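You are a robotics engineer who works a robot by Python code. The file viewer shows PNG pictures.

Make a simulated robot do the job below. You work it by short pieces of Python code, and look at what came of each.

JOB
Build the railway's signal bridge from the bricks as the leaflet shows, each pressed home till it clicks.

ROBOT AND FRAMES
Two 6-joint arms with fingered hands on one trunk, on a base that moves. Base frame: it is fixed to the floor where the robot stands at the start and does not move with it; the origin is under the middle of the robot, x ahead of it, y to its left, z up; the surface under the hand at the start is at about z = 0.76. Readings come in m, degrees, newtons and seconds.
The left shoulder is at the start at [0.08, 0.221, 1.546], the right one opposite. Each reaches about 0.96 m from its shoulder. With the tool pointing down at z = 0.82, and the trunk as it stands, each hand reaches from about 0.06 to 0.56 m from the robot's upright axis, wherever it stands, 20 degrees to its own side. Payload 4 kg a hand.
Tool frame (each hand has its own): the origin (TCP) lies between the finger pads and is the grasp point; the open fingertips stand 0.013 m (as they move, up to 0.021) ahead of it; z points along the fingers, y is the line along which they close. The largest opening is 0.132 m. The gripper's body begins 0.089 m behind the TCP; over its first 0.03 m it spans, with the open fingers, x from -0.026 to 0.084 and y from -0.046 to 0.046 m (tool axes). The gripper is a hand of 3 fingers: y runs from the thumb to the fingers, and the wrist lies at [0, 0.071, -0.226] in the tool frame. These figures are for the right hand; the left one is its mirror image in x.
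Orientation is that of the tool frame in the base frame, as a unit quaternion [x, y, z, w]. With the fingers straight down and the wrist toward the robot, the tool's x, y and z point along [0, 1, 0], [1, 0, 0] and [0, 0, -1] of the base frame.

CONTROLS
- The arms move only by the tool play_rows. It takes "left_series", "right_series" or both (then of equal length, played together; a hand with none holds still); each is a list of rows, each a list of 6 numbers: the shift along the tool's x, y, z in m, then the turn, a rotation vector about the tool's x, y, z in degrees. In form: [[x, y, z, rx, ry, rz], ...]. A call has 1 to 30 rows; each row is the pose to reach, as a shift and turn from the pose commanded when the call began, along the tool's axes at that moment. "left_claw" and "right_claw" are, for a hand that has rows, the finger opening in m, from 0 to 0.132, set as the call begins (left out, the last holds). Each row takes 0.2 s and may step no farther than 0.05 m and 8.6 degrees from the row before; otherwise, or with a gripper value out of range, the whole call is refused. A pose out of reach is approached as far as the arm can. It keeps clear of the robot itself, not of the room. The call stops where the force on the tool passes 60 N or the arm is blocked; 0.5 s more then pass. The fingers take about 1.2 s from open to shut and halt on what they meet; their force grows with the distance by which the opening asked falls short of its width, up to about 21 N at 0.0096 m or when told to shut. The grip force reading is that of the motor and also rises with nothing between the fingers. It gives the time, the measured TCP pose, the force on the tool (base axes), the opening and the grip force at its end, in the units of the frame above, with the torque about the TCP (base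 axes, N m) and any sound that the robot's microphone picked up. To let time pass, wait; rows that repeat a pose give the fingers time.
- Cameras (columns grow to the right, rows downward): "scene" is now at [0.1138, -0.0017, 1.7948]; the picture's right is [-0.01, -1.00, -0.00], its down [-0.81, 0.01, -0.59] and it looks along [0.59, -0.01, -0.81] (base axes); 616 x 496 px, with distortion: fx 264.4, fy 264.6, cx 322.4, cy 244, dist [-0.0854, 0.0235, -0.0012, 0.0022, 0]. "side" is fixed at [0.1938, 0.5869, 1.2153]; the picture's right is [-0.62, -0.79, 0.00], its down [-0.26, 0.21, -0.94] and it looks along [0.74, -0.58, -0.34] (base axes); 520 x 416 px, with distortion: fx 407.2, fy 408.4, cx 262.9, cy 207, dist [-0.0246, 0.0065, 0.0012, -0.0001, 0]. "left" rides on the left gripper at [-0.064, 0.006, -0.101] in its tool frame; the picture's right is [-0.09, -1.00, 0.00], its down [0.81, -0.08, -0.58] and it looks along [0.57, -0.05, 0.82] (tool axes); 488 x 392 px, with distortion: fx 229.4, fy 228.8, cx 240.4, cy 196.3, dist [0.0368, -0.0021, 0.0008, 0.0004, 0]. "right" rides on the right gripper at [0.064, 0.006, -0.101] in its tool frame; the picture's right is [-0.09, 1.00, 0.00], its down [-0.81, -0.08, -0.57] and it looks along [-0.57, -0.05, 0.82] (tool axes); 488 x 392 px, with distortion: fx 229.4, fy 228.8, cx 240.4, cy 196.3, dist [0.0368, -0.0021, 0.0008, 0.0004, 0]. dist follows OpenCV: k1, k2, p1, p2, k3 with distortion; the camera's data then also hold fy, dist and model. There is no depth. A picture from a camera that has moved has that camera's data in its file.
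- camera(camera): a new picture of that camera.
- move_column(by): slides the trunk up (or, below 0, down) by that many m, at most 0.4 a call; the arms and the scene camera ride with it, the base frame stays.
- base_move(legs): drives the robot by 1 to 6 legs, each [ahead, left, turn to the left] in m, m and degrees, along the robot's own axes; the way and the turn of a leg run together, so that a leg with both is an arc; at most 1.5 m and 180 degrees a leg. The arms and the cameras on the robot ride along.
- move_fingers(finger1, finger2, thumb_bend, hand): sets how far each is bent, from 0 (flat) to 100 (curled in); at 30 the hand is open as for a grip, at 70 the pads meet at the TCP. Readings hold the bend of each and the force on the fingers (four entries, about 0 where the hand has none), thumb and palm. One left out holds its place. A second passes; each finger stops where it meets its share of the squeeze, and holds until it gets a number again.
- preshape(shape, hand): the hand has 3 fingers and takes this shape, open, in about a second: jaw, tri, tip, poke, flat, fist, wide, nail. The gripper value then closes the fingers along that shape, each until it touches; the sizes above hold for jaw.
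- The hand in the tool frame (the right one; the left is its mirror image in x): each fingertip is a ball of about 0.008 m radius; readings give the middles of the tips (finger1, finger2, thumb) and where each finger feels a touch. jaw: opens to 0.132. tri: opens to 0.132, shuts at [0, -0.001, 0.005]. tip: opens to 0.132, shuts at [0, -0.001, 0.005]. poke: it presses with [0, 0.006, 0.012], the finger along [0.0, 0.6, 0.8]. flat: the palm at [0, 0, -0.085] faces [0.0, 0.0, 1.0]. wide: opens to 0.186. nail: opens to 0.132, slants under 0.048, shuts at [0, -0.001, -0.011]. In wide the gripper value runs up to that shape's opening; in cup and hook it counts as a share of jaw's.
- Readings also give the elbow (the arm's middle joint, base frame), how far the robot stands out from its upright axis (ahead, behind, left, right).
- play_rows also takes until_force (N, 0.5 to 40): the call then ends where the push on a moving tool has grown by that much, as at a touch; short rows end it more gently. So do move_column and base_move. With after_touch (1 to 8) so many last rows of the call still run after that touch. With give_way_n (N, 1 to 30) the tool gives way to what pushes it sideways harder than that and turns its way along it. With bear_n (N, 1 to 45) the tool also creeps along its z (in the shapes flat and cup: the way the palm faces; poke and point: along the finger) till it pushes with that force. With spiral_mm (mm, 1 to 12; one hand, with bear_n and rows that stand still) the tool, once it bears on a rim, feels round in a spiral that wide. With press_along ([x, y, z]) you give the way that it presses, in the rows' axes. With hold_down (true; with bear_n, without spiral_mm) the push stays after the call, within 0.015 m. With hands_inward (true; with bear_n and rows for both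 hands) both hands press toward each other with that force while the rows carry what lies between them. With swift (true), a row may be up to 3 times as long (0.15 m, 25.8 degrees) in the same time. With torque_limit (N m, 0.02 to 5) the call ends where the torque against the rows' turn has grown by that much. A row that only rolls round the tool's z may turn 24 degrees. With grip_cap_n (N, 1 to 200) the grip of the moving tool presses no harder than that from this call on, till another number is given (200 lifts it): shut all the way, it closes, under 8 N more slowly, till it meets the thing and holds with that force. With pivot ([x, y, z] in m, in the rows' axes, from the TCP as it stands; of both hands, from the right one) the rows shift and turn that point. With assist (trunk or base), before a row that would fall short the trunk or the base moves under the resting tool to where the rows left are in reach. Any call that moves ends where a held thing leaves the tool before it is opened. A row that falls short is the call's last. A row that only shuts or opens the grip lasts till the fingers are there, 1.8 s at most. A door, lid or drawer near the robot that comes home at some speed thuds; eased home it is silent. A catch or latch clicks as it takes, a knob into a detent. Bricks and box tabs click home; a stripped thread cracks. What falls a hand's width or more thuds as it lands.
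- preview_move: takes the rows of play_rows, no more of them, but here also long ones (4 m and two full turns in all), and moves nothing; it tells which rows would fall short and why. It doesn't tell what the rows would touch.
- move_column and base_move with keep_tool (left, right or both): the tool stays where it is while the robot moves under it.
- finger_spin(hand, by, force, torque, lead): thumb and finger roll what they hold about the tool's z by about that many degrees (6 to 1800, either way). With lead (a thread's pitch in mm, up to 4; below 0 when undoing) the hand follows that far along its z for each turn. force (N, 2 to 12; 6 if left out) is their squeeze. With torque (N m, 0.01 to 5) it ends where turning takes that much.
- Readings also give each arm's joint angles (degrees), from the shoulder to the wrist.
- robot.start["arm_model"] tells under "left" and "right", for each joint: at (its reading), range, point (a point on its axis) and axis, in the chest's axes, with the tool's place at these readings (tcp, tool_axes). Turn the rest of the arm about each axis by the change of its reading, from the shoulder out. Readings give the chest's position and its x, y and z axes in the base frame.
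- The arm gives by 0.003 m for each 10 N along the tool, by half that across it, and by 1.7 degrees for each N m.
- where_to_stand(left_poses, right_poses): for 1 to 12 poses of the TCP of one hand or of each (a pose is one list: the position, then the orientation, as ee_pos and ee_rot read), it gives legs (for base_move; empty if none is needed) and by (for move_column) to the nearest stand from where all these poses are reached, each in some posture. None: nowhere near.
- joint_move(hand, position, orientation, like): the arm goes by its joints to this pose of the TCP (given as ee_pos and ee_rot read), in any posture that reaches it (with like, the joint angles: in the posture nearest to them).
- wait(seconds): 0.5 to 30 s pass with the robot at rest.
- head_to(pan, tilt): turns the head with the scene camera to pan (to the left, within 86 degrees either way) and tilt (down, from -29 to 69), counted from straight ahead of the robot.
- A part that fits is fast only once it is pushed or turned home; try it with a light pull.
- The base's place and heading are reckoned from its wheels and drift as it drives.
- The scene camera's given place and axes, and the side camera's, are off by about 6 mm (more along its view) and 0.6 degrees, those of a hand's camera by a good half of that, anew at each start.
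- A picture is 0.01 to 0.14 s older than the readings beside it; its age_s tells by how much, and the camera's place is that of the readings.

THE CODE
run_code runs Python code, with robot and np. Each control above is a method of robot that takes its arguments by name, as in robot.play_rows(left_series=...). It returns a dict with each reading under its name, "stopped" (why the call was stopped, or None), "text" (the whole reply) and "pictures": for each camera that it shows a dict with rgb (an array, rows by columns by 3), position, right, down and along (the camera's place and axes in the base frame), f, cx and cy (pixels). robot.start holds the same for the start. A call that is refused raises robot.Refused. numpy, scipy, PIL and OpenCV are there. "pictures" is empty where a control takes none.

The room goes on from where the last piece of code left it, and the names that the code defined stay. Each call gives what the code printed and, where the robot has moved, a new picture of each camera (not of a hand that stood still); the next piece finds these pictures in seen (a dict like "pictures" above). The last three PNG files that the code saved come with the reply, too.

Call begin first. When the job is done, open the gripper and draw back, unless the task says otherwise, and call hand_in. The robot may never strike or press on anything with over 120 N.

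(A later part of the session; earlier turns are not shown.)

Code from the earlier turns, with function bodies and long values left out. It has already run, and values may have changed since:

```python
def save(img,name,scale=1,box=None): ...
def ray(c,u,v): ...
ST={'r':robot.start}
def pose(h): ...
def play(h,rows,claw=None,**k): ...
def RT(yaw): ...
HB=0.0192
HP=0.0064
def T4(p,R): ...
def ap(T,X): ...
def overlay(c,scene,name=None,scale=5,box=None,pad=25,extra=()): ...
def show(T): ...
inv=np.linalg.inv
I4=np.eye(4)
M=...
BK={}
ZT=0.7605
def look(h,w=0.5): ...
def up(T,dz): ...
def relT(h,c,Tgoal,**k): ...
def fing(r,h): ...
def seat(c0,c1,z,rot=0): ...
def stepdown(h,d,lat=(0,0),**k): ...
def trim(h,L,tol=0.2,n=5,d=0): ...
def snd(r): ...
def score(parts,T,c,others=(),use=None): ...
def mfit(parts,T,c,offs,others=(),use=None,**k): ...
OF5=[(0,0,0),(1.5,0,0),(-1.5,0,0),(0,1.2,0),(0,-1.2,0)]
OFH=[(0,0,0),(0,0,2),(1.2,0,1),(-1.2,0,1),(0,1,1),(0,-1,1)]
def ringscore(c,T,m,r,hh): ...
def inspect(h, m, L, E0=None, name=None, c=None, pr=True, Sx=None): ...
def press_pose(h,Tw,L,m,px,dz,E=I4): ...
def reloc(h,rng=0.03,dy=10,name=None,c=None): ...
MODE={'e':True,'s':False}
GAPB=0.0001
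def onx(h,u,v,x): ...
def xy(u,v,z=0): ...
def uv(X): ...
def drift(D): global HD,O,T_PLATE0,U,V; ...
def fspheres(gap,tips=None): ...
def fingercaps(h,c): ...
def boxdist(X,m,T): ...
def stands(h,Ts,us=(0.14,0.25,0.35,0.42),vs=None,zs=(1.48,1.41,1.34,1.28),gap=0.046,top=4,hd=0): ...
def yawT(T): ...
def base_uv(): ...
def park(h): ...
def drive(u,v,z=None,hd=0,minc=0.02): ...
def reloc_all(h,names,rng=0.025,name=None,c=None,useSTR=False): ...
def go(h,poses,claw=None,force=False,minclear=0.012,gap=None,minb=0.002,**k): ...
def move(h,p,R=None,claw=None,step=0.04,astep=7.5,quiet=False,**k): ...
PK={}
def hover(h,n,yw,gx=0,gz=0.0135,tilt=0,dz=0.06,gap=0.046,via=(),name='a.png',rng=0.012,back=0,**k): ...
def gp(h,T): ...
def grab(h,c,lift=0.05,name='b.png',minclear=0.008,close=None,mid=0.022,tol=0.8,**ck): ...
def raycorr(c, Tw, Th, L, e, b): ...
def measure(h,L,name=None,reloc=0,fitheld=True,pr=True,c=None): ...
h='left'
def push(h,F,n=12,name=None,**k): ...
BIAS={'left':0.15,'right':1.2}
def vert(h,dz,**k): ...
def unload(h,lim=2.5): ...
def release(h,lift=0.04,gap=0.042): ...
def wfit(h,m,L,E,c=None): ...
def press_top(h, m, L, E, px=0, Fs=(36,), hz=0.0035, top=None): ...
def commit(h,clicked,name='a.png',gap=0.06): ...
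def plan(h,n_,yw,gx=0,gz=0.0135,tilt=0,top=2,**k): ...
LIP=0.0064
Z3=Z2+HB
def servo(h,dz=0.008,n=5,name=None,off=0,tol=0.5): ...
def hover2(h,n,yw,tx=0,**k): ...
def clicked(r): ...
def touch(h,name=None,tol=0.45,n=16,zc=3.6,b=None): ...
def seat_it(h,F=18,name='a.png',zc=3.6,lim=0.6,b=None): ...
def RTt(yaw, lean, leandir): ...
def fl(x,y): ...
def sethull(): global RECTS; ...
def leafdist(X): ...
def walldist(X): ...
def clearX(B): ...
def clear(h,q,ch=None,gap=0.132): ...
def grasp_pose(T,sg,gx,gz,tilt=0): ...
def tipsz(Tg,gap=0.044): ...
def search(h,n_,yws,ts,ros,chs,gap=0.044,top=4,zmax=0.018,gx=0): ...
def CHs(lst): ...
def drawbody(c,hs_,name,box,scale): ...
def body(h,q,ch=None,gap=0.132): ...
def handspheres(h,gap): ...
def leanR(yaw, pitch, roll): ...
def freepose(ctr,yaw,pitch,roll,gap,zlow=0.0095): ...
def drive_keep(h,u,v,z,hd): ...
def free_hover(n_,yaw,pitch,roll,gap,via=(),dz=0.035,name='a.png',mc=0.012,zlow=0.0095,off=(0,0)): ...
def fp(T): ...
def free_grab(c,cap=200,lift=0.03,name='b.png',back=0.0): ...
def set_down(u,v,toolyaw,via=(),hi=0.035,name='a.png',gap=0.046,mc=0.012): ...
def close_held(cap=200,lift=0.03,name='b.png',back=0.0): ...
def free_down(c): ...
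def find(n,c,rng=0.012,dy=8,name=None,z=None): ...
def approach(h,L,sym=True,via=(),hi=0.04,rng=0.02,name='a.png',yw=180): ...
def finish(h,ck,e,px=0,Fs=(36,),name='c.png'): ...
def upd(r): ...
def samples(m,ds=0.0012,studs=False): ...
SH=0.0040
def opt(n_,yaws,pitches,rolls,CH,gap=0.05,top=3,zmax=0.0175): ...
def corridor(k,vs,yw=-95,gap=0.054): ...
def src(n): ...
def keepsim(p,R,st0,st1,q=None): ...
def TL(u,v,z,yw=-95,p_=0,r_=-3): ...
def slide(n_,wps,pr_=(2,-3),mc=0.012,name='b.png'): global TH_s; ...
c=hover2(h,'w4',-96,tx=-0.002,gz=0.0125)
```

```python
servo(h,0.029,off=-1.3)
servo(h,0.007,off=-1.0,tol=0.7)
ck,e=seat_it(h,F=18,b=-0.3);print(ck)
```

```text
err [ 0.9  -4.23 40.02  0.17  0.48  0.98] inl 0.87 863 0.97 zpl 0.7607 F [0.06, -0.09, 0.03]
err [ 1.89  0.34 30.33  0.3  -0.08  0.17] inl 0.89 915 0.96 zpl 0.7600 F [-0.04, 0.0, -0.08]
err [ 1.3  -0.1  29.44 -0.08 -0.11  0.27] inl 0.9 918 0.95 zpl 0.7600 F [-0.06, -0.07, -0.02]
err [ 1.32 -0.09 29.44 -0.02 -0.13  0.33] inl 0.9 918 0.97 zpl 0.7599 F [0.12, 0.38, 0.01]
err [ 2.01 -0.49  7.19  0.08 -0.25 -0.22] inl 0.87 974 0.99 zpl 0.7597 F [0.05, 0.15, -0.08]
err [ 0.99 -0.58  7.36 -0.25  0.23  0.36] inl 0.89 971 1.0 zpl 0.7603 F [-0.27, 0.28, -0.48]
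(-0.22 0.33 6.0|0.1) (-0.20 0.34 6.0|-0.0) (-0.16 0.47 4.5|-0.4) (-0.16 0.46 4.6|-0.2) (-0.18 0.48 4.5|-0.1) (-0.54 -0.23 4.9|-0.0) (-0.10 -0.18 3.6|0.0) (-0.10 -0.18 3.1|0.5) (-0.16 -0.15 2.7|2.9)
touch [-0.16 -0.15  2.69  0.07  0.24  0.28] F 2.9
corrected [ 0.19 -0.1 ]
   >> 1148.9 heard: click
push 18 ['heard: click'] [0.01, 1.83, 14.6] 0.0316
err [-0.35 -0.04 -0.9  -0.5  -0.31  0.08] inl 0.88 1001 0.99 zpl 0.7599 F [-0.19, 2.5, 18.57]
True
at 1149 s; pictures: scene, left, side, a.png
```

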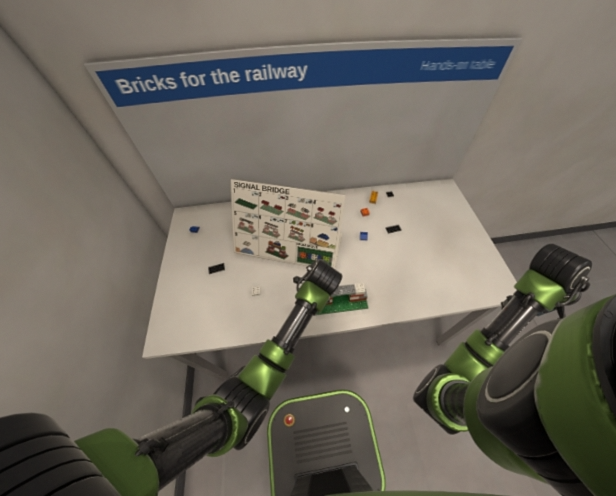

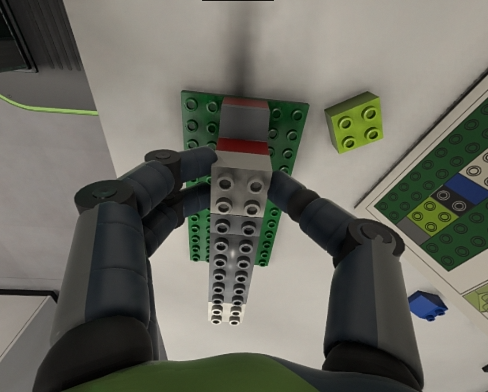

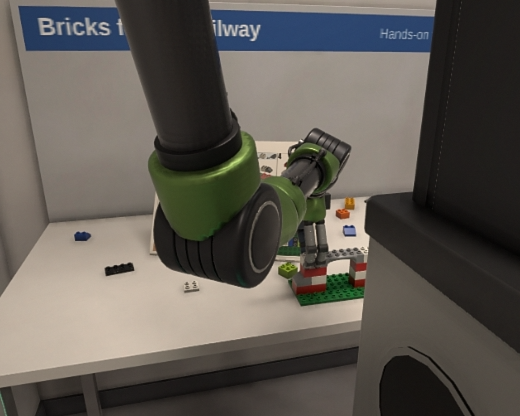

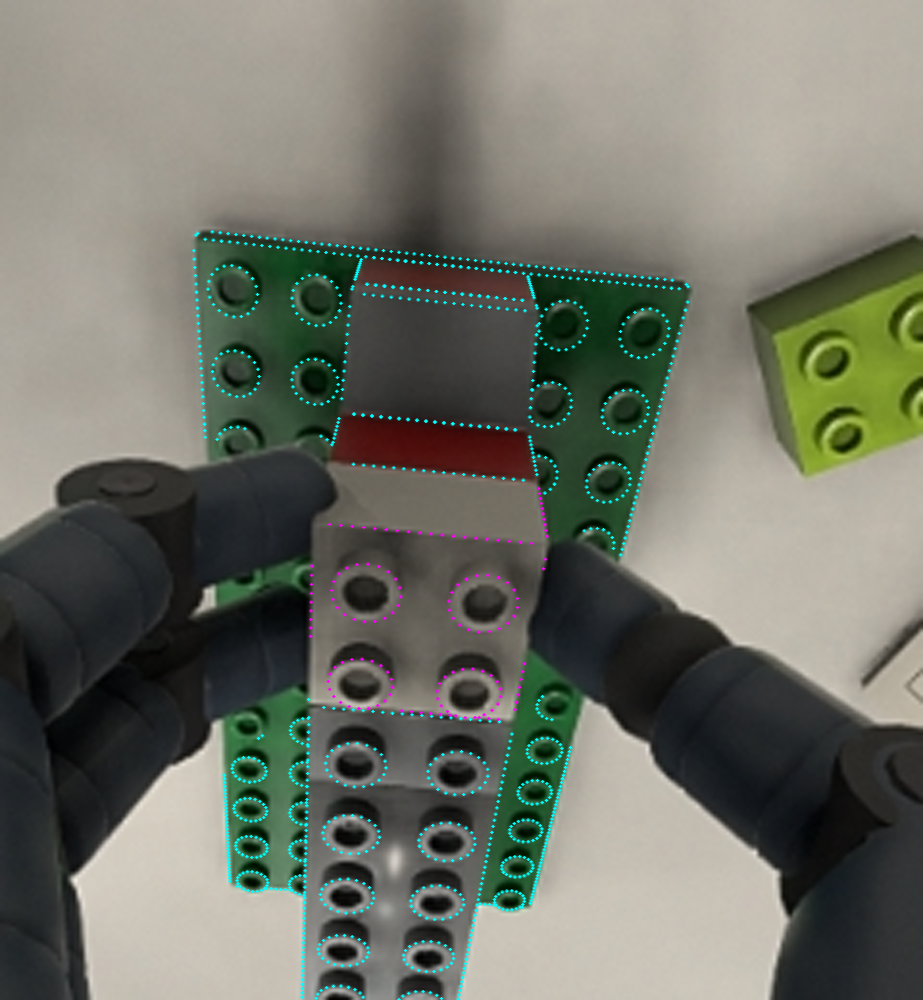

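```python
finish(h,ck,e)
p,R=pose(h);go(h,[(p+[0,0,0.05],R),(xy(0.66,0.55,0.92),RT(-170))])
r=upd(robot.preshape(shape='nail',hand=h));print(fing(r,h))
for g in(0.06,0.048,0.044,0.040,0.036,0.032,0.026):
    r=play(h,[[0]*6]*5,g);print(g,r[h+'_finger_gap'],r[h+'_fingertips'],r.get(h+'_finger bends'))
    if g in(0.044,0.032):
        c=look(h);save(c['rgb'],'n%d.png'%(g*1e3),2)
print(r['text'])
```

```text
released at 2.24 [] [-0.23, -0.15, 0.76] 0.0427
seat err [-0.07  0.05 -0.72 -0.25 -0.19 -0.14] inl 0.87 0.95 142
placed w4 11 plate from start 3.4 mm
gap=0.1312 gf=0.1 ff=[0.1, 0.0, 0.0, 0.0, 0.0, 0.0] tips=[[-0.012, 0.0723, 0.0066], [0.0117, 0.0732, 0.006], [-0.0001, -0.0742, 0.0052]] F=[0.7, 0.1, 0.5]
0.06 0.06 [[-0.0121, 0.0374, -0.0031], [0.0118, 0.0371, -0.0032], [0.0001, -0.0385, -0.0041]] None
0.048 0.0482 [[-0.0121, 0.0315, -0.0117], [0.0117, 0.0317, -0.0111], [0.0001, -0.0331, -0.0116]] None
0.044 0.0431 [[-0.0123, 0.0297, -0.0102], [0.0123, 0.0301, -0.01], [-0.0002, -0.0316, -0.012]] None
0.04 0.0396 [[-0.0116, 0.028, -0.0108], [0.0119, 0.028, -0.0106], [0.0001, -0.0287, -0.0118]] None
0.036 0.0362 [[-0.0122, 0.0264, -0.0113], [0.0123, 0.0262, -0.0113], [-0.0002, -0.0268, -0.0124]] None
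0.032 0.0331 [[-0.0123, 0.0246, -0.0101], [0.0121, 0.0239, -0.0115], [-0.0002, -0.0257, -0.0119]] None
0.026 0.0254 [[-0.0122, 0.0211, -0.0106], [0.0123, 0.021, -0.0113], [0.0005, -0.022, -0.012]] None
time_s: 1172.4
left_ee_pos: [0.8301, 0.2211, 0.9183]
left_ee_rot: [-0.598, 0.802, 0.001, 0.002]
left_ft_force: [0.5, -0.2, -0.2]
left_mean force: [0.1, 0.15, -0.18]
left_wrist_torque: [0.01, 0.02, 0.02]
left_finger_gap: 0.0254
left_gripper_force: 0.1
left_shape: nail
left_bend: [68.0, 67.0, 48.0]
left_finger forces: [0.2, 0.0, 0.1, 0.0, 0.0, 0.0]
left_fingertips: [[-0.0122, 0.0211, -0.0106], [0.0123, 0.021, -0.0113], [0.0005, -0.022, -0.012]]
left_joint angles: [-15.5, 0.6, 0.0, 112.1, -16.3, -75.9, -156.5]
left_elbow: [0.5114, 0.4605, 1.0458]
right_ee_pos: [0.2989, -0.31, 1.0143]
right_ee_rot: [0.328, 0.945, 0.0, -0.005]
right_ft_force: [0.1, -1.1, 0.2]
right_mean force: [0.0, -0.11, 0.11]
right_wrist_torque: [0.02, 0.0, -0.01]
right_finger_gap: 0.0707
right_gripper_force: 0.0
right_shape: jaw
right_bend: [48.0, 49.0, 49.0]
right_finger forces: [0.1, 0.1, 0.0, 0.0, 0.1, 0.1]
right_fingertips: [[0.0122, 0.0424, 0.006], [-0.0119, 0.0437, 0.0055], [-0.0008, -0.0436, 0.0034]]
right_joint angles: [55.0, 3.6, 0.0, 126.2, -29.0, -99.1, -145.4]
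right_elbow: [0.298, 0.0307, 1.0497]
left joints allow a turn about the tool's z of: [10.0, -70.0]
trunk travel left (down, up): [-0.675, 0.165]
robot x, y, heading: [0.3139, 0.3245, -25.7]
stands out: [0.587, 0.29, 0.308, 0.652]
chest position: [0.3147, 0.3231, 1.4215]
chest axes: [[0.8999, -0.4361, -0.0015], [0.4361, 0.8999, 0.0008], [0.001, -0.0014, 1.0]]
head pan, tilt: [-9.9, 54.0]
at 1172 s; pictures: scene, left, side, c.png, n44.png, n32.png
```

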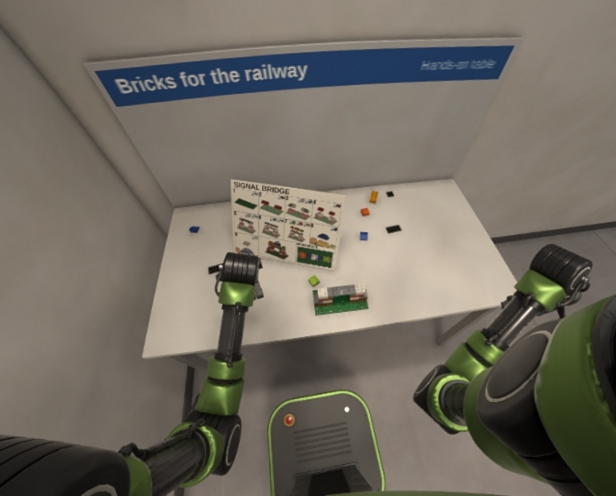

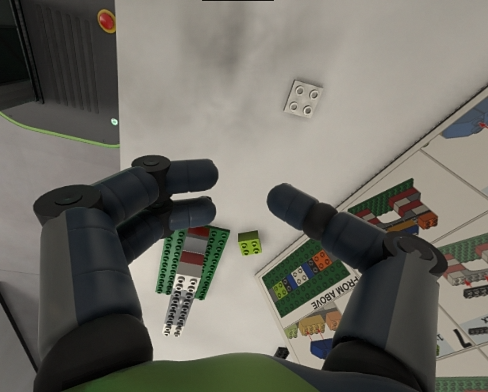

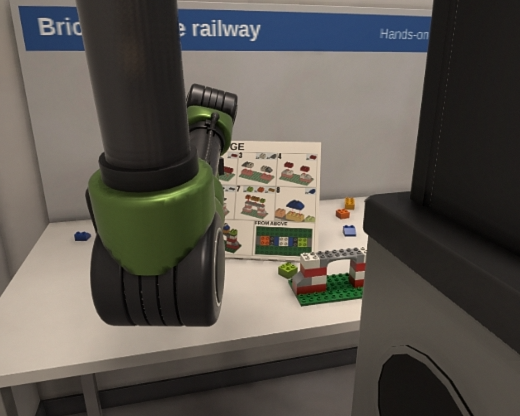

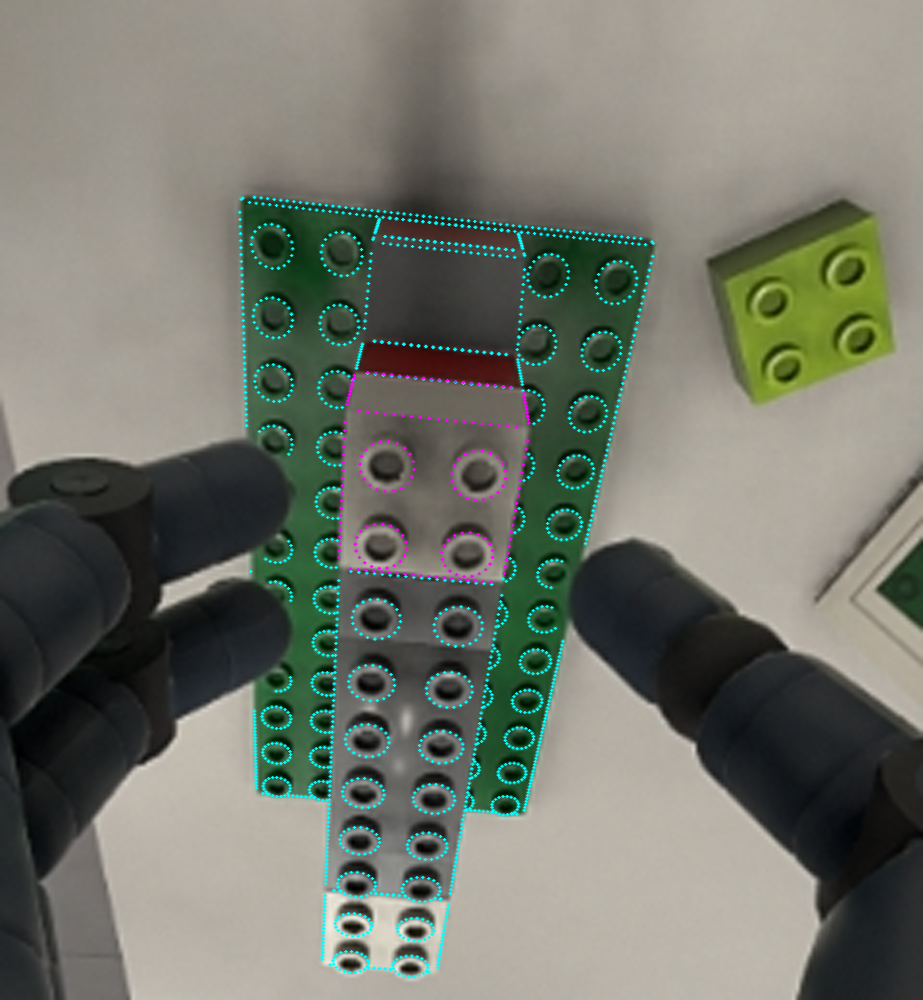

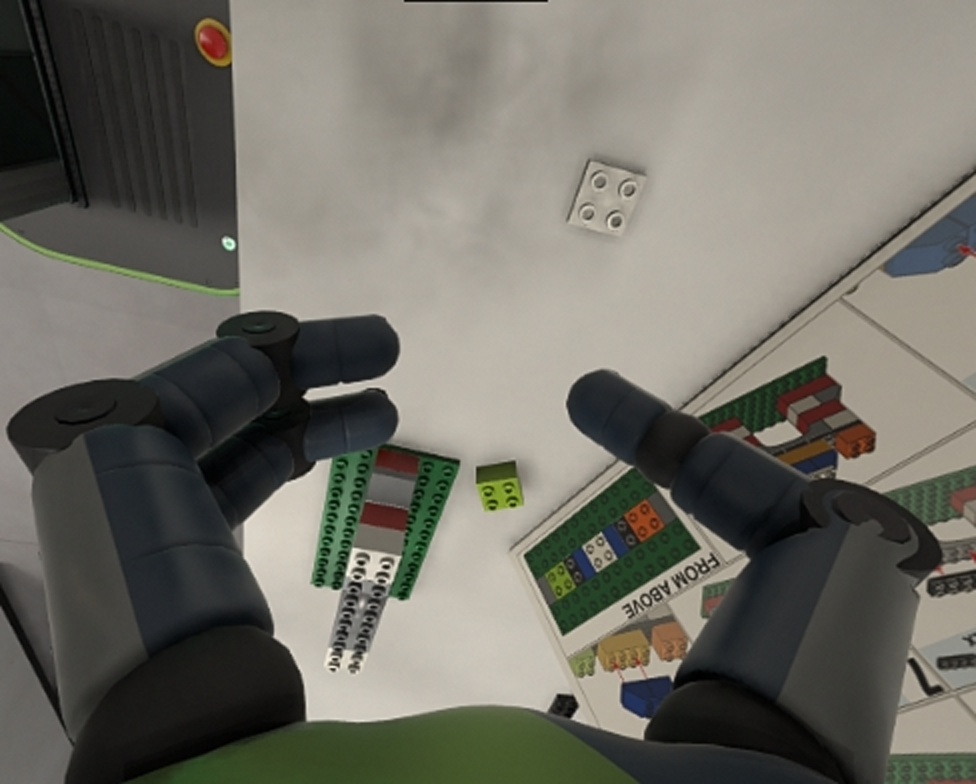

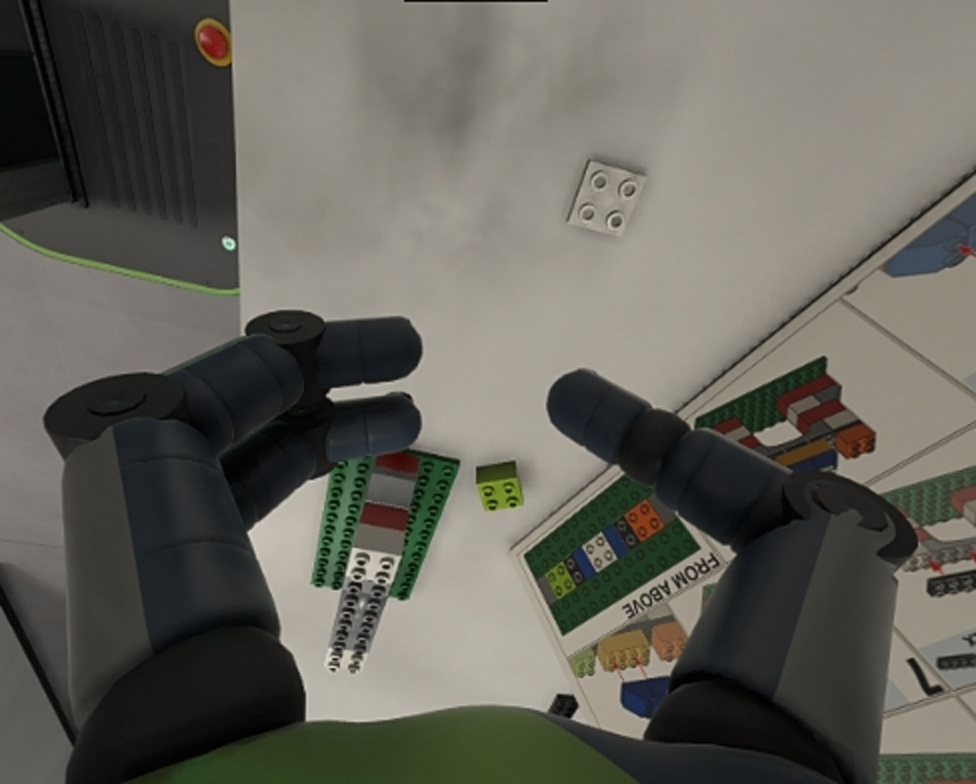

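```python
def onxt(c,px,x):
    Ti=inv(c['tool']);o=ap(Ti,np.array(c['position'])[None])[0];d=Ti[:3,:3]@np.ravel(ray(c,np.array(px,float)));return o+d*(x-o[0])/d[0]
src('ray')
for px,x in(((141.5,162.5),-0.021),((58.5,201.5),-0.024),((327,220),0),((422,255),-0.012)):
    print(px,onxt(c,px,x).round(4))
for px,x in(((129.5,164),-0.021),((42,205),-0.024),((340,221),0),((436,260),-0.012)):
    print(px,onxt(c,px,x).round(4))
```

```text
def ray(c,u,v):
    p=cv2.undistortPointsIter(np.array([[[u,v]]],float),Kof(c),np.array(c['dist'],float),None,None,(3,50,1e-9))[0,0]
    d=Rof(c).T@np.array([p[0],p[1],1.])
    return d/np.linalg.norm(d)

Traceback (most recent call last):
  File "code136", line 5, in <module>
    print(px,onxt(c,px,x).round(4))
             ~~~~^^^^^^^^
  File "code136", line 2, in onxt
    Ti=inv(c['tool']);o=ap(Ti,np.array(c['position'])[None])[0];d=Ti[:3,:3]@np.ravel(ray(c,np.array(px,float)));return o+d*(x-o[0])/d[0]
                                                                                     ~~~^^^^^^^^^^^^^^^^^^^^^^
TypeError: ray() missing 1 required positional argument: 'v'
at 1172 s; pictures: none, as the robot has not moved
```

```python
def onxt(c,px,x):
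    Ti=inv(c['tool']);o=ap(Ti,np.array(c['position'])[None])[0];d=Ti[:3,:3]@ray(c,*px);return o+d*(x-o[0])/d[0]
for px,x in(((141.5,162.5),-0.021),((58.5,201.5),-0.024),((327,220),0),((422,255),-0.012)):
    print(px,onxt(c,px,x).round(4))
for px,x in(((129.5,164),-0.021),((42,205),-0.024),((340,221),0),((436,260),-0.012)):
    print(px,onxt(c,px,x).round(4))
print(fspheres(0.032)[[0,4,8,24,28,32]])
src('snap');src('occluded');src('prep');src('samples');print(HP,HB,SH,LIP,GAPB,OF5,OFH,BIAS)
```

```text
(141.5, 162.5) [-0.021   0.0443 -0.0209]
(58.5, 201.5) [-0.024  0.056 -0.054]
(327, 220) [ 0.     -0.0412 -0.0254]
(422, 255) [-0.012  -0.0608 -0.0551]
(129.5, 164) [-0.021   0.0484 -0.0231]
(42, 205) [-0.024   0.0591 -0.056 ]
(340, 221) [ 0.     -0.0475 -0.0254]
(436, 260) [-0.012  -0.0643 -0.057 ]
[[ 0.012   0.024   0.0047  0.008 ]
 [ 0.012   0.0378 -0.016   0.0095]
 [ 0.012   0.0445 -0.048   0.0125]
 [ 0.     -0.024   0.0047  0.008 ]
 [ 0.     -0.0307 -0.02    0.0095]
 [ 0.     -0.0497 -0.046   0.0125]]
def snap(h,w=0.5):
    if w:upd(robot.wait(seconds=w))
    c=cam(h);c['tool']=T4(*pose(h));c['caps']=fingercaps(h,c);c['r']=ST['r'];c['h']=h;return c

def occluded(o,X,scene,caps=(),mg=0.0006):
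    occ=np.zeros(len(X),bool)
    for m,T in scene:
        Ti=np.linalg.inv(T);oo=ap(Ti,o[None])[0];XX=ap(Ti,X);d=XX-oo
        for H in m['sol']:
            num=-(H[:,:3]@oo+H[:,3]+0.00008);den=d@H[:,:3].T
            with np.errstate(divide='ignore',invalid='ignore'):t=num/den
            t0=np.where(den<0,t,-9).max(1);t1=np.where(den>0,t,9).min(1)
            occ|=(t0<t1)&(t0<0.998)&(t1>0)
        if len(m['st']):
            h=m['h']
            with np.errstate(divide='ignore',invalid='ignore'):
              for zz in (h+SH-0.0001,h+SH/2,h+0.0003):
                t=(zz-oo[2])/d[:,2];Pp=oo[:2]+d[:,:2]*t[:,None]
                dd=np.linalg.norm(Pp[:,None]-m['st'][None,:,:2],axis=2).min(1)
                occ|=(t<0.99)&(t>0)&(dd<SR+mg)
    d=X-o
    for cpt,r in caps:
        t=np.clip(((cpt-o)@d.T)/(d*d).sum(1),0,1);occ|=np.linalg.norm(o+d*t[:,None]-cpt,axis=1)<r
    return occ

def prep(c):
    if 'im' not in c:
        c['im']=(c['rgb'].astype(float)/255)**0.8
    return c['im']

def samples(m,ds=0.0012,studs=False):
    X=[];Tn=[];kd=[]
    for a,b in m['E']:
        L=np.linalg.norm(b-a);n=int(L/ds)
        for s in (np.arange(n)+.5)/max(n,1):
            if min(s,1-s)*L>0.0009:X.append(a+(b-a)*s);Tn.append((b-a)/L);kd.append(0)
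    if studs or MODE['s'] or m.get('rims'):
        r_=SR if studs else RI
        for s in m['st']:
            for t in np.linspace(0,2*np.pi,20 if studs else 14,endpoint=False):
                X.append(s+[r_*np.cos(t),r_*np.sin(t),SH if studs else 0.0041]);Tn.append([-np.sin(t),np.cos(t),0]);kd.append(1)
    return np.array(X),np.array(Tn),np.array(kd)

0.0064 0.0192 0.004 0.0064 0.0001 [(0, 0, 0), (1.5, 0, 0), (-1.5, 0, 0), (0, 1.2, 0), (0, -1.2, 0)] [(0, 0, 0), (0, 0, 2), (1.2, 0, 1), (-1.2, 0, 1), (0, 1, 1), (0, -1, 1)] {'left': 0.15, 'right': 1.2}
at 1172 s; pictures: none, as the robot has not moved
```

```python
_fs_jaw=fspheres if 'fsph_jaw' not in globals() else fsph_jaw
fsph_jaw=_fs_jaw
SHAPE={'s':'nail'}
def fspheres(gap,tips=None):
    nail=(SHAPE['s']=='nail' and gap<0.055) if tips is None else tips[0][2]<-0.004
    if not nail:return fsph_jaw(gap,tips)
    out=[]
    for i,(x,s) in enumerate(((0.012,1),(-0.012,1),(0,-1))):
        g=gap/2+0.008 if tips is None else s*tips[i][1];tz=-0.011 if tips is None else tips[i][2]
        if s>0:j=(g+0.020,tz-0.010);k=(0.056+0.55*(g-0.024),-0.054)
        else:j=(g+0.016,tz-0.0135);k=(0.061+0.6*(g-0.0257),-0.055)
        pts=[(g,tz,0.008),(*j,0.0095),(*k,0.0125),(0.034,-0.09,0.015)]
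        for a,b in zip(pts[:-1],pts[1:]):
            for t in (0,0.25,0.5,0.75):
                p=np.array(a)*(1-t)+np.array(b)*t;out.append((x,s*p[0],p[1],p[2]))
    return np.array(out)
ims=[look(h,0)['rgb'].astype(float) for i in range(6)];im=np.mean(ims,0)
im=(255*(im/255)**0.55).astype(np.uint8);save(im,'a.png',7,box=(170,140,320,240))
res=plan(h,'blackL',-171,gz=-0.007,top=5,us=(0.14,0.2,0.28,0.35),vs=(0.45,0.52,0.58,0.64),zs=(1.48,1.42,1.36,1.3))
```

```text
left blackL -171 tilt 0
  u=0.28 v=0.64 z=1.48 margin=29 leaf=0.066 back=0.292 wall=0.157 table=0.001 bricks=0.119 [ -19.    9.    0.   77.  -23.  -52. -143.]
  u=0.35 v=0.64 z=1.48 margin=32 leaf=0.066 back=0.292 wall=0.157 table=0.001 bricks=0.119 [ -22.   -2.    0.   89.  -24.  -55. -140.]
  u=0.35 v=0.64 z=1.42 margin=27 leaf=0.066 back=0.292 wall=0.157 table=0.001 bricks=0.119 [ -22.   -2.    0.  100.  -22.  -64. -145.]
  u=0.28 v=0.64 z=1.42 margin=24 leaf=0.066 back=0.292 wall=0.157 table=0.001 bricks=0.119 [ -19.    8.    0.   88.  -20.  -61. -148.]
  u=0.20 v=0.64 z=1.42 margin=23 leaf=0.066 back=0.292 wall=0.157 table=0.001 bricks=0.119 [ -16.   20.    0.   71.  -19.  -56. -149.]
at 1172 s; pictures: a.png
```

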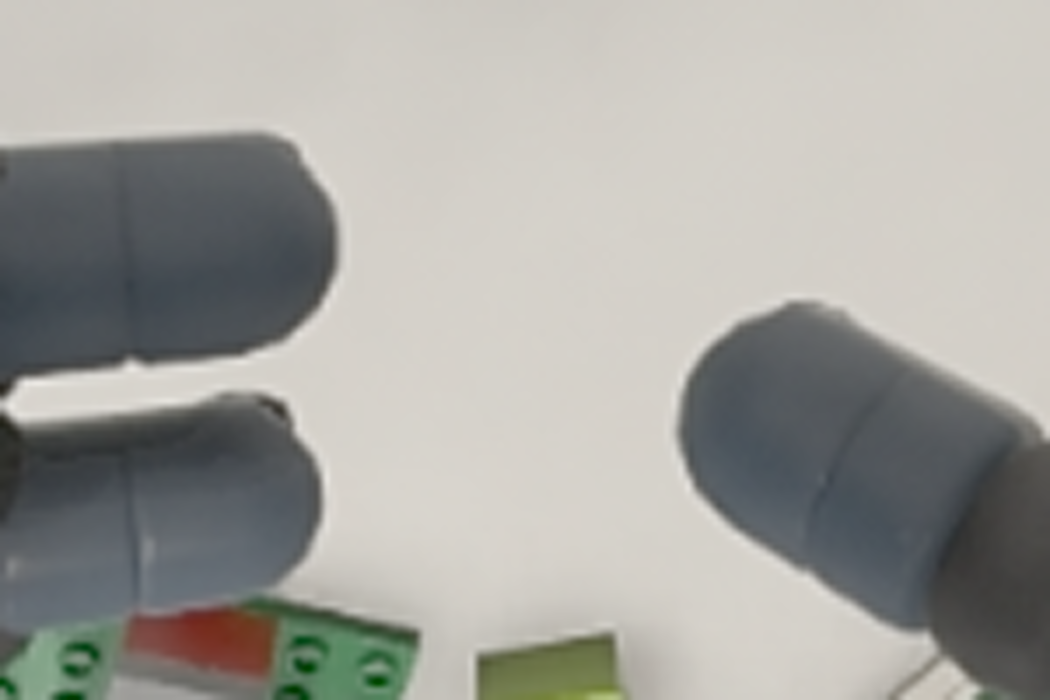

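```python
res=plan(h,'blackL',-171,gz=-0.007,top=3,us=(0.2,),vs=(0.58,0.6),zs=(1.46,1.44,1.42))
play(h,[[0]*6]*3,0.044)
go(h,[(xy(0.68,0.60,0.90),RT(-160))])
drive_keep(h,0.20,0.60,1.44,0)
go(h,[(xy(0.76,0.70,0.87),RT(-165))])
c=reloc_all(h,['blackL','wp'],name='b.png')
c=hover2(h,'blackL',-171,tx=0,gz=-0.007,gap=0.044,dz=0.04)
```

```text
left blackL -171 tilt 0
  u=0.20 v=0.60 z=1.46 margin=20 leaf=0.066 back=0.292 wall=0.197 table=0.001 bricks=0.119 [ -12.   20.    0.   65.  -18.  -48. -152.]
  u=0.20 v=0.60 z=1.44 margin=19 leaf=0.066 back=0.292 wall=0.197 table=0.001 bricks=0.119 [ -12.   19.    0.   69.  -17.  -52. -153.]
  u=0.20 v=0.60 z=1.42 margin=18 leaf=0.066 back=0.292 wall=0.197 table=0.001 bricks=0.119 [ -12.   19.    0.   73.  -16.  -55. -154.]
keep check 20 leaf=0.193 back=0.457 wall=0.197 table=0.127 bricks=0.118
[]
stand [0.1991 0.6   ] 0.9 1.4391 tool [0.6815 0.6002 0.9016] [-36.6, 5.8, 0.0, 100.1, -32.4, -82.3, -126.4]
map shift [0.7 1.4 0.  0.  0.  0.8] 0.65 226
blackL uvz=[0.8407 0.7316 0.7605] tilt=[0. 0.] yawT=99.29 0.92 176 moved 1.1 mm
at 1183 s; pictures: scene, right, left, side, b.png, a.png
```

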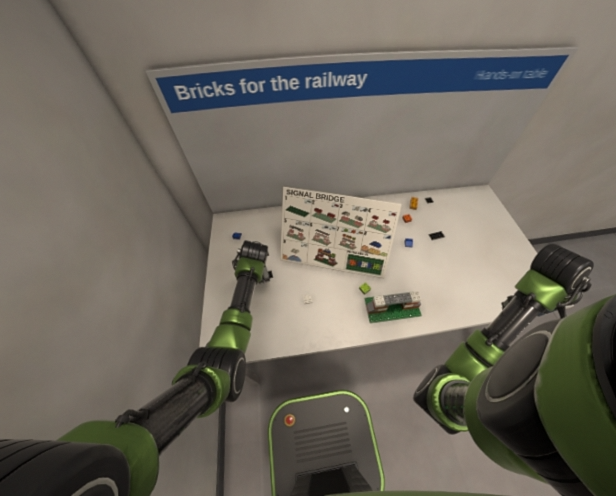

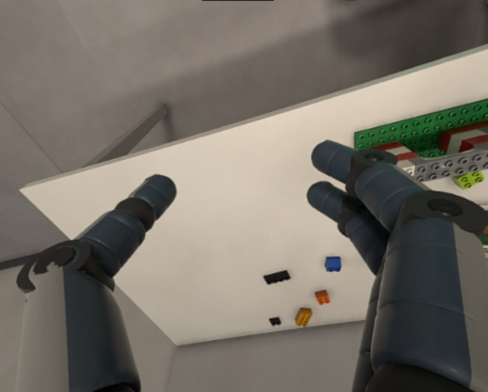

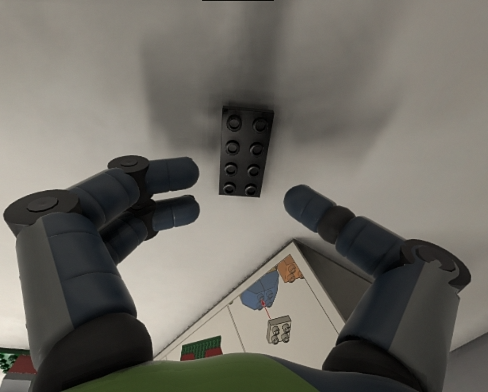

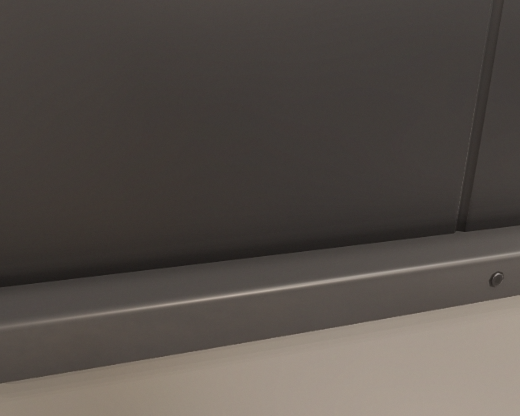

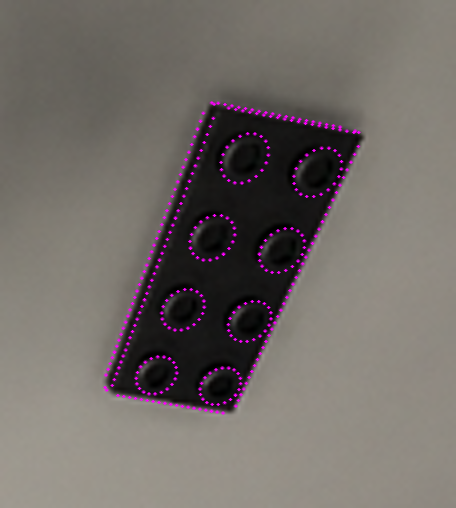

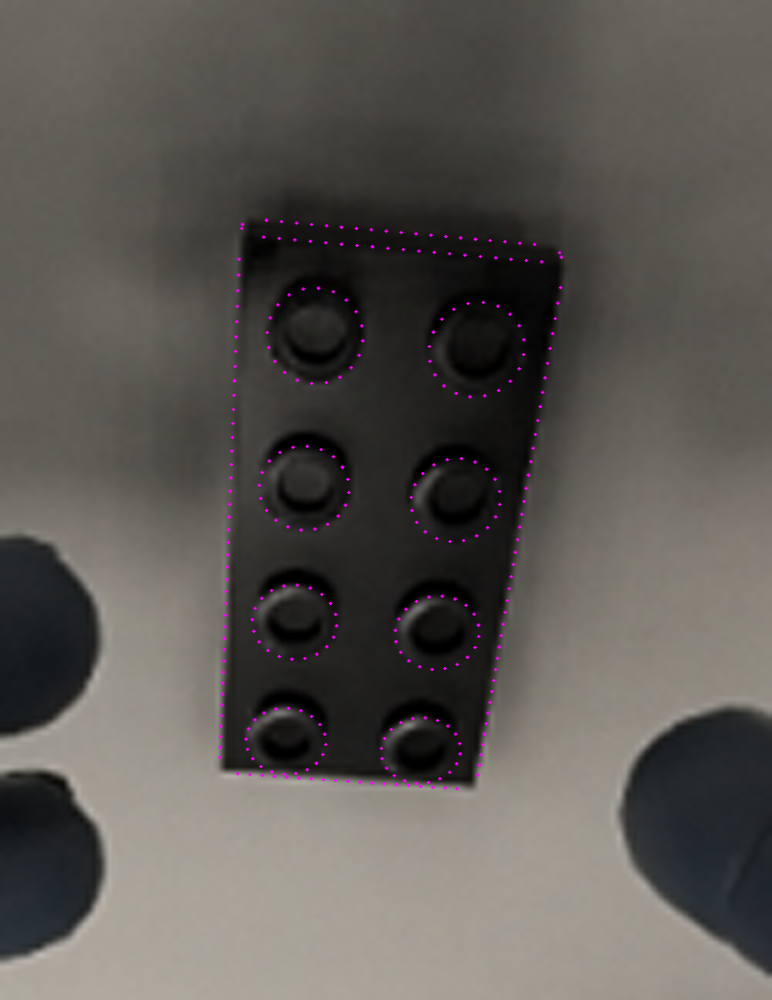

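```python
def plate_down(c,dzs=(0.016,0.006)):
    p=PK[h];n_=p['n'];m=M[BK[n_]['k']]
    for dz in dzs:
        r=relT(h,c,up(gp(h,BK[n_]['T']),dz),step=0.006);c=look(h)
        if snd(r) or abs(ST['r'][h+'_mean force'][2])>2:raise RuntimeError(str(snd(r)))
        T,inf=find(n_,c,0.003,2)
        if inf['inl']<0.5:overlay(c,[(m,T)],'bad.png',7,pad=35);raise RuntimeError('poor fit')
        BK[n_]['T']=T
    r=relT(h,c,up(gp(h,T),0.0045),step=0.006);upd(robot.wait(seconds=0.5))
    v_=pose(h)[1].T@[0,0,-1.]
    r=play(h,[np.r_[v_*0.0007*(i+1),0,0,0] for i in range(12)],until_force=1.5);print(snd(r))
    return pstate(n_)
def pstate(n_,name='b.png',free=False):
    m=M[BK[n_]['k']];c=look(h);MODE['s']=n_.startswith('w')
    try:T,inf=mfit([(m,I4)],BK[n_]['T'],c,OF5,dof=range(6),radii=(3,2,1.5,1.2),prior=[3,3,2,3,3,5] if free else [3,3,2,0.1,0.1,5])
    finally:MODE['s']=False
    r=ST['r'];tips=ap(inv(T)@c['tool'],np.array(r[h+'_fingertips']))*1e3
    print(show(T),inf['inl'],inf['n'],'F',r[h+'_mean force'],'gap',r[h+'_finger_gap'],'ff',r[h+'_finger forces'],'tcp z %.1f'%((c['tool'][2,3]-ZT)*1e3));print(tips.round(1).tolist())
    overlay(c,[(m,T)],name,7,pad=35);return c,T
c,T=plate_down(c)
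```

```text
blackL uvz=[0.8402 0.7326 0.7605] tilt=[0. 0.] yawT=99.30 0.91 171 moved 1.2 mm
blackL uvz=[0.8399 0.7314 0.7605] tilt=[0. 0.] yawT=99.14 0.82 169 moved 1.2 mm
["stopped in row 8 (left hand): the force on the tool changed by as much as was asked; the commanded pose now lies on the row's line, as far along as the tool got"]
uvz=[0.8408 0.7314 0.7594] tilt=[0.   0.01] yawT=99.22 1.0 169 F [-0.24, -0.01, 0.45] gap 0.0434 ff [0.0, 0.1, 0.1, 0.0, 0.0, 0.1] tcp z -1.2
[[11.6, 31.4, 10.7], [-11.4, 31.5, 10.9], [0.5, -29.9, 12.1]]
at 1190 s; pictures: scene, left, side, b.png
```

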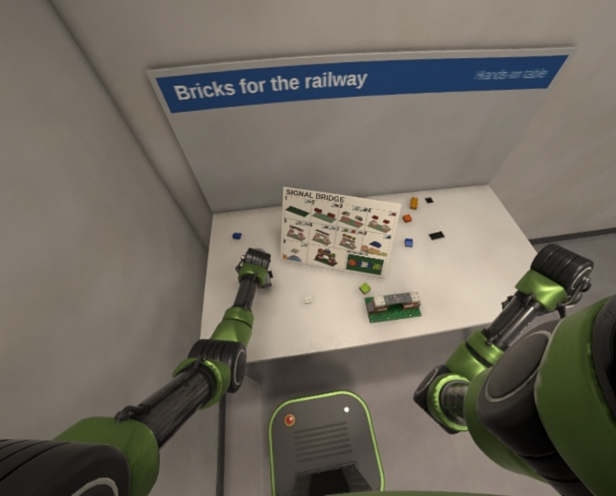

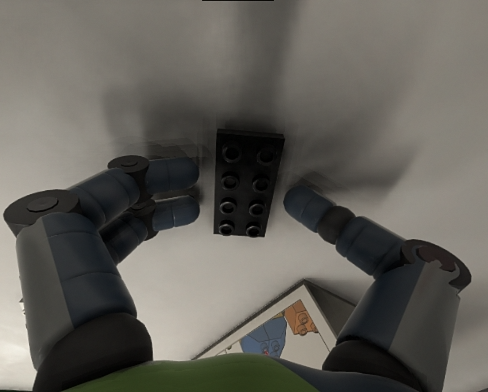

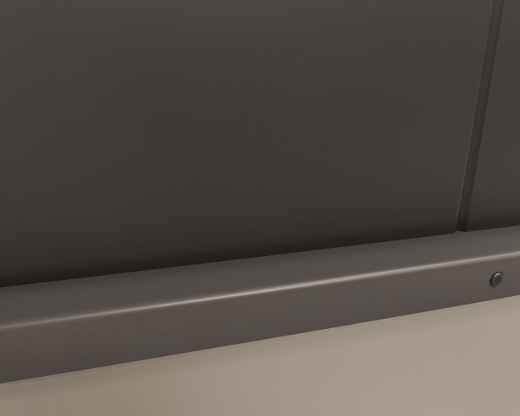

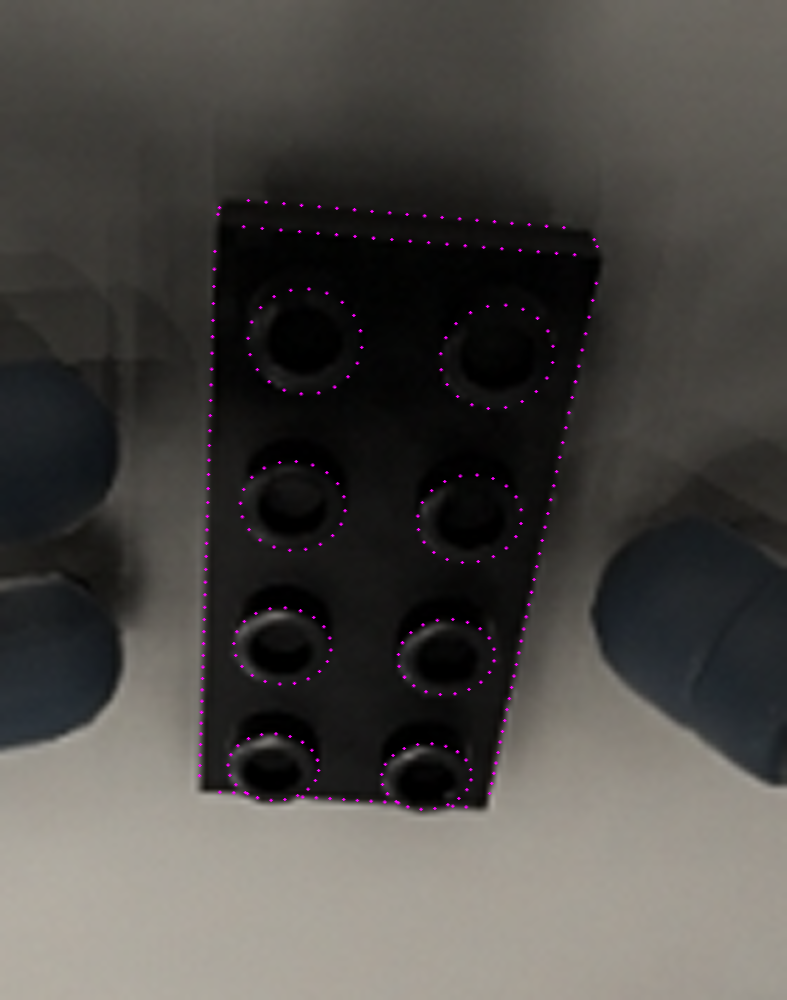

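```python
r=play(h,[[0]*6]*5,bear_n=3);print(snd(r));c,T=pstate('blackL','a.png')
r=play(h,[[0]*6]*8,0.0,bear_n=3,grip_cap_n=5);print(snd(r),fing(r,h));c,T=pstate('blackL',free=True)
print([l for l in r['text'].split('\n') if 'touch' in l])
```

```text
[]
uvz=[0.84   0.7308 0.7603] tilt=[0.   0.01] yawT=99.13 0.99 169 F [0.12, 0.8, 3.36] gap 0.0439 ff [0.0, 0.1, 0.1, 0.0, 3.2, 0.0] tcp z -1.5
[[11.3, 30.6, 9.5], [-11.7, 30.7, 9.6], [1.0, -29.8, 10.5]]
[] gap=0.0263 gf=5.3 ff=[1.8, 2.1, 0.1, 0.0, 3.9, 0.1] tips=[[-0.0124, 0.0199, -0.0109], [0.012, 0.0198, -0.011], [-0.0001, -0.0218, -0.0131]] F=[-0.2, -0.8, 3.3]
uvz=[0.8414 0.732  0.7595] tilt=[0.41 0.49] yawT=98.94 0.98 116 F [-0.82, -0.8, 2.67] gap 0.0263 ff [1.8, 2.1, 0.0, 0.0, 3.9, 0.0] tcp z -1.7
[[12.1, 21.8, 10.1], [-12.3, 21.6, 10.0], [-0.1, -19.9, 12.5]]
['left_touch: [[-0.0116, 0.0138, -0.0065], [0.0114, 0.0142, -0.0068], [0.0003, -0.0166, -0.0083]]']
at 1195 s; pictures: scene, left, side, a.png, b.png
```

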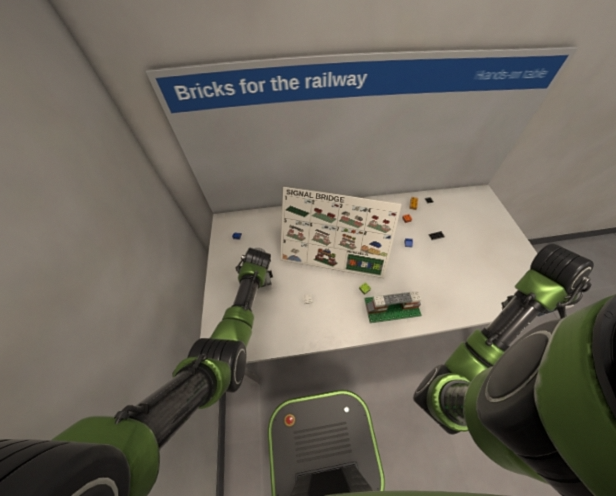

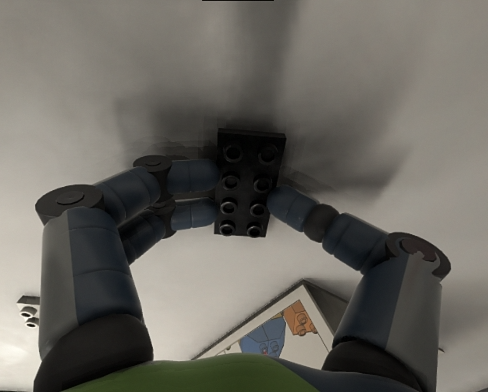

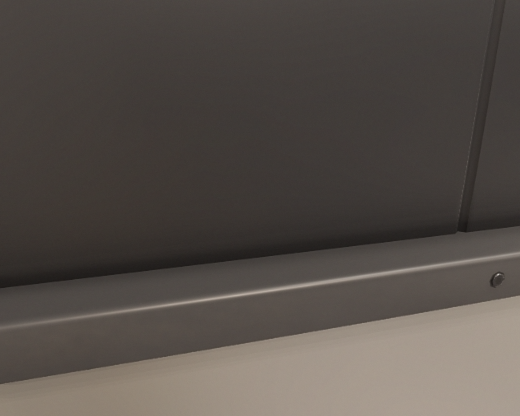

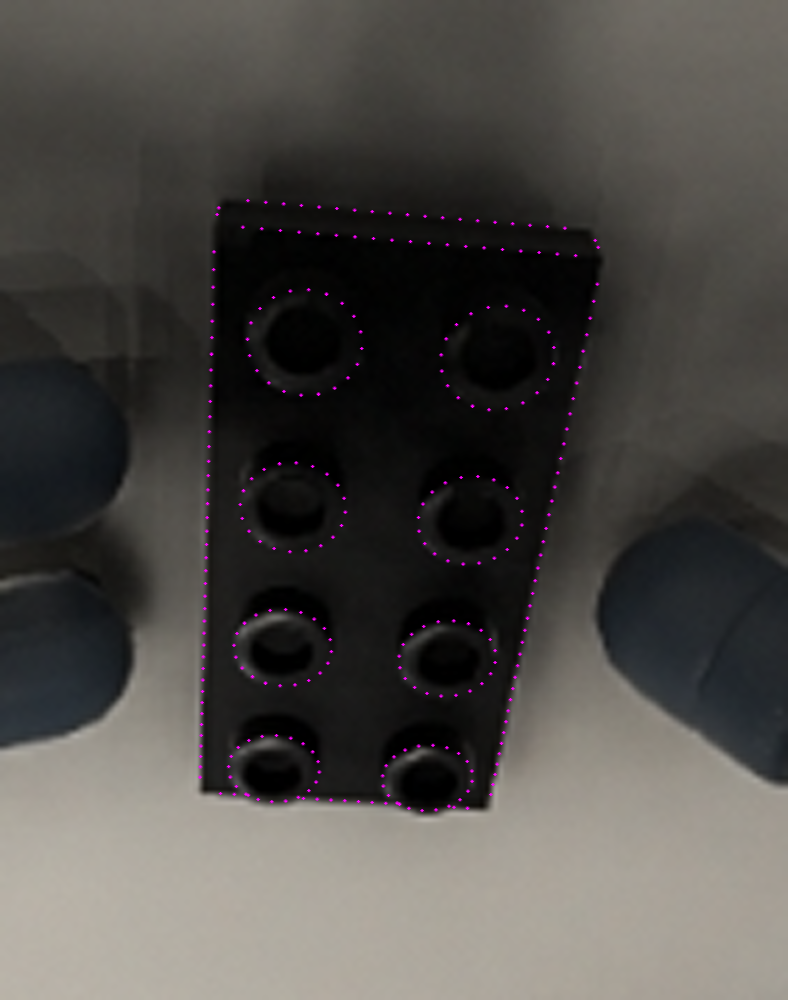

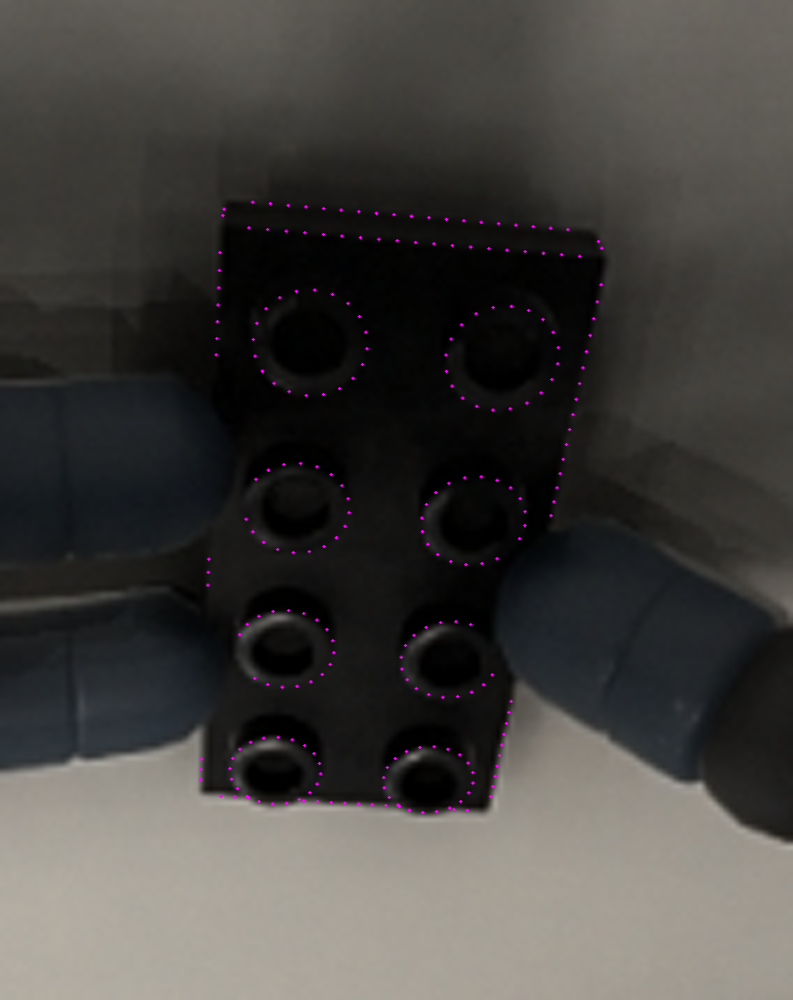

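```python
def tch(r):
    t=np.array(r[h+'_fingertips']);o=[]
    for a,b in zip(r.get(h+'_touch') or [],t):
        if a is None or len(a)<3:o.append(None);continue
        d=np.array(a)-b;o.append((round(float(np.degrees(np.arctan2(d[2],abs(d[1]))))),round(float(np.linalg.norm(d)*1e3),1)))
    return o
r=vert(h,0.0045,step=0.0015);print(snd(r),fing(r,h),tch(r));c,T=pstate('blackL',free=True);print(tch(ST['r']))
```

```text
[] gap=0.0231 gf=4.7 ff=[1.2, 1.2, 0.0, 0.0, 2.9, 0.0] tips=[[-0.0115, 0.0186, -0.0109], [0.0123, 0.0181, -0.0111], [0.0, -0.0197, -0.0132]] F=[0.0, 0.8, 2.2] [(46, 9.1), (54, 8.9), (82, 9.7)]
uvz=[0.8408 0.7316 0.7597] tilt=[1.2 0.5] yawT=99.17 0.97 111 F [-0.01, 0.54, 1.67] gap 0.0226 ff [1.7, 1.7, 0.0, 0.0, 4.4, 0.0] tcp z 1.2
[[11.3, 21.2, 12.6], [-11.9, 21.3, 12.2], [-0.3, -17.0, 15.5]]
[(55, 8.6), (49, 9.1), (78, 9.3)]
at 1196 s; pictures: scene, left, side, b.png
```

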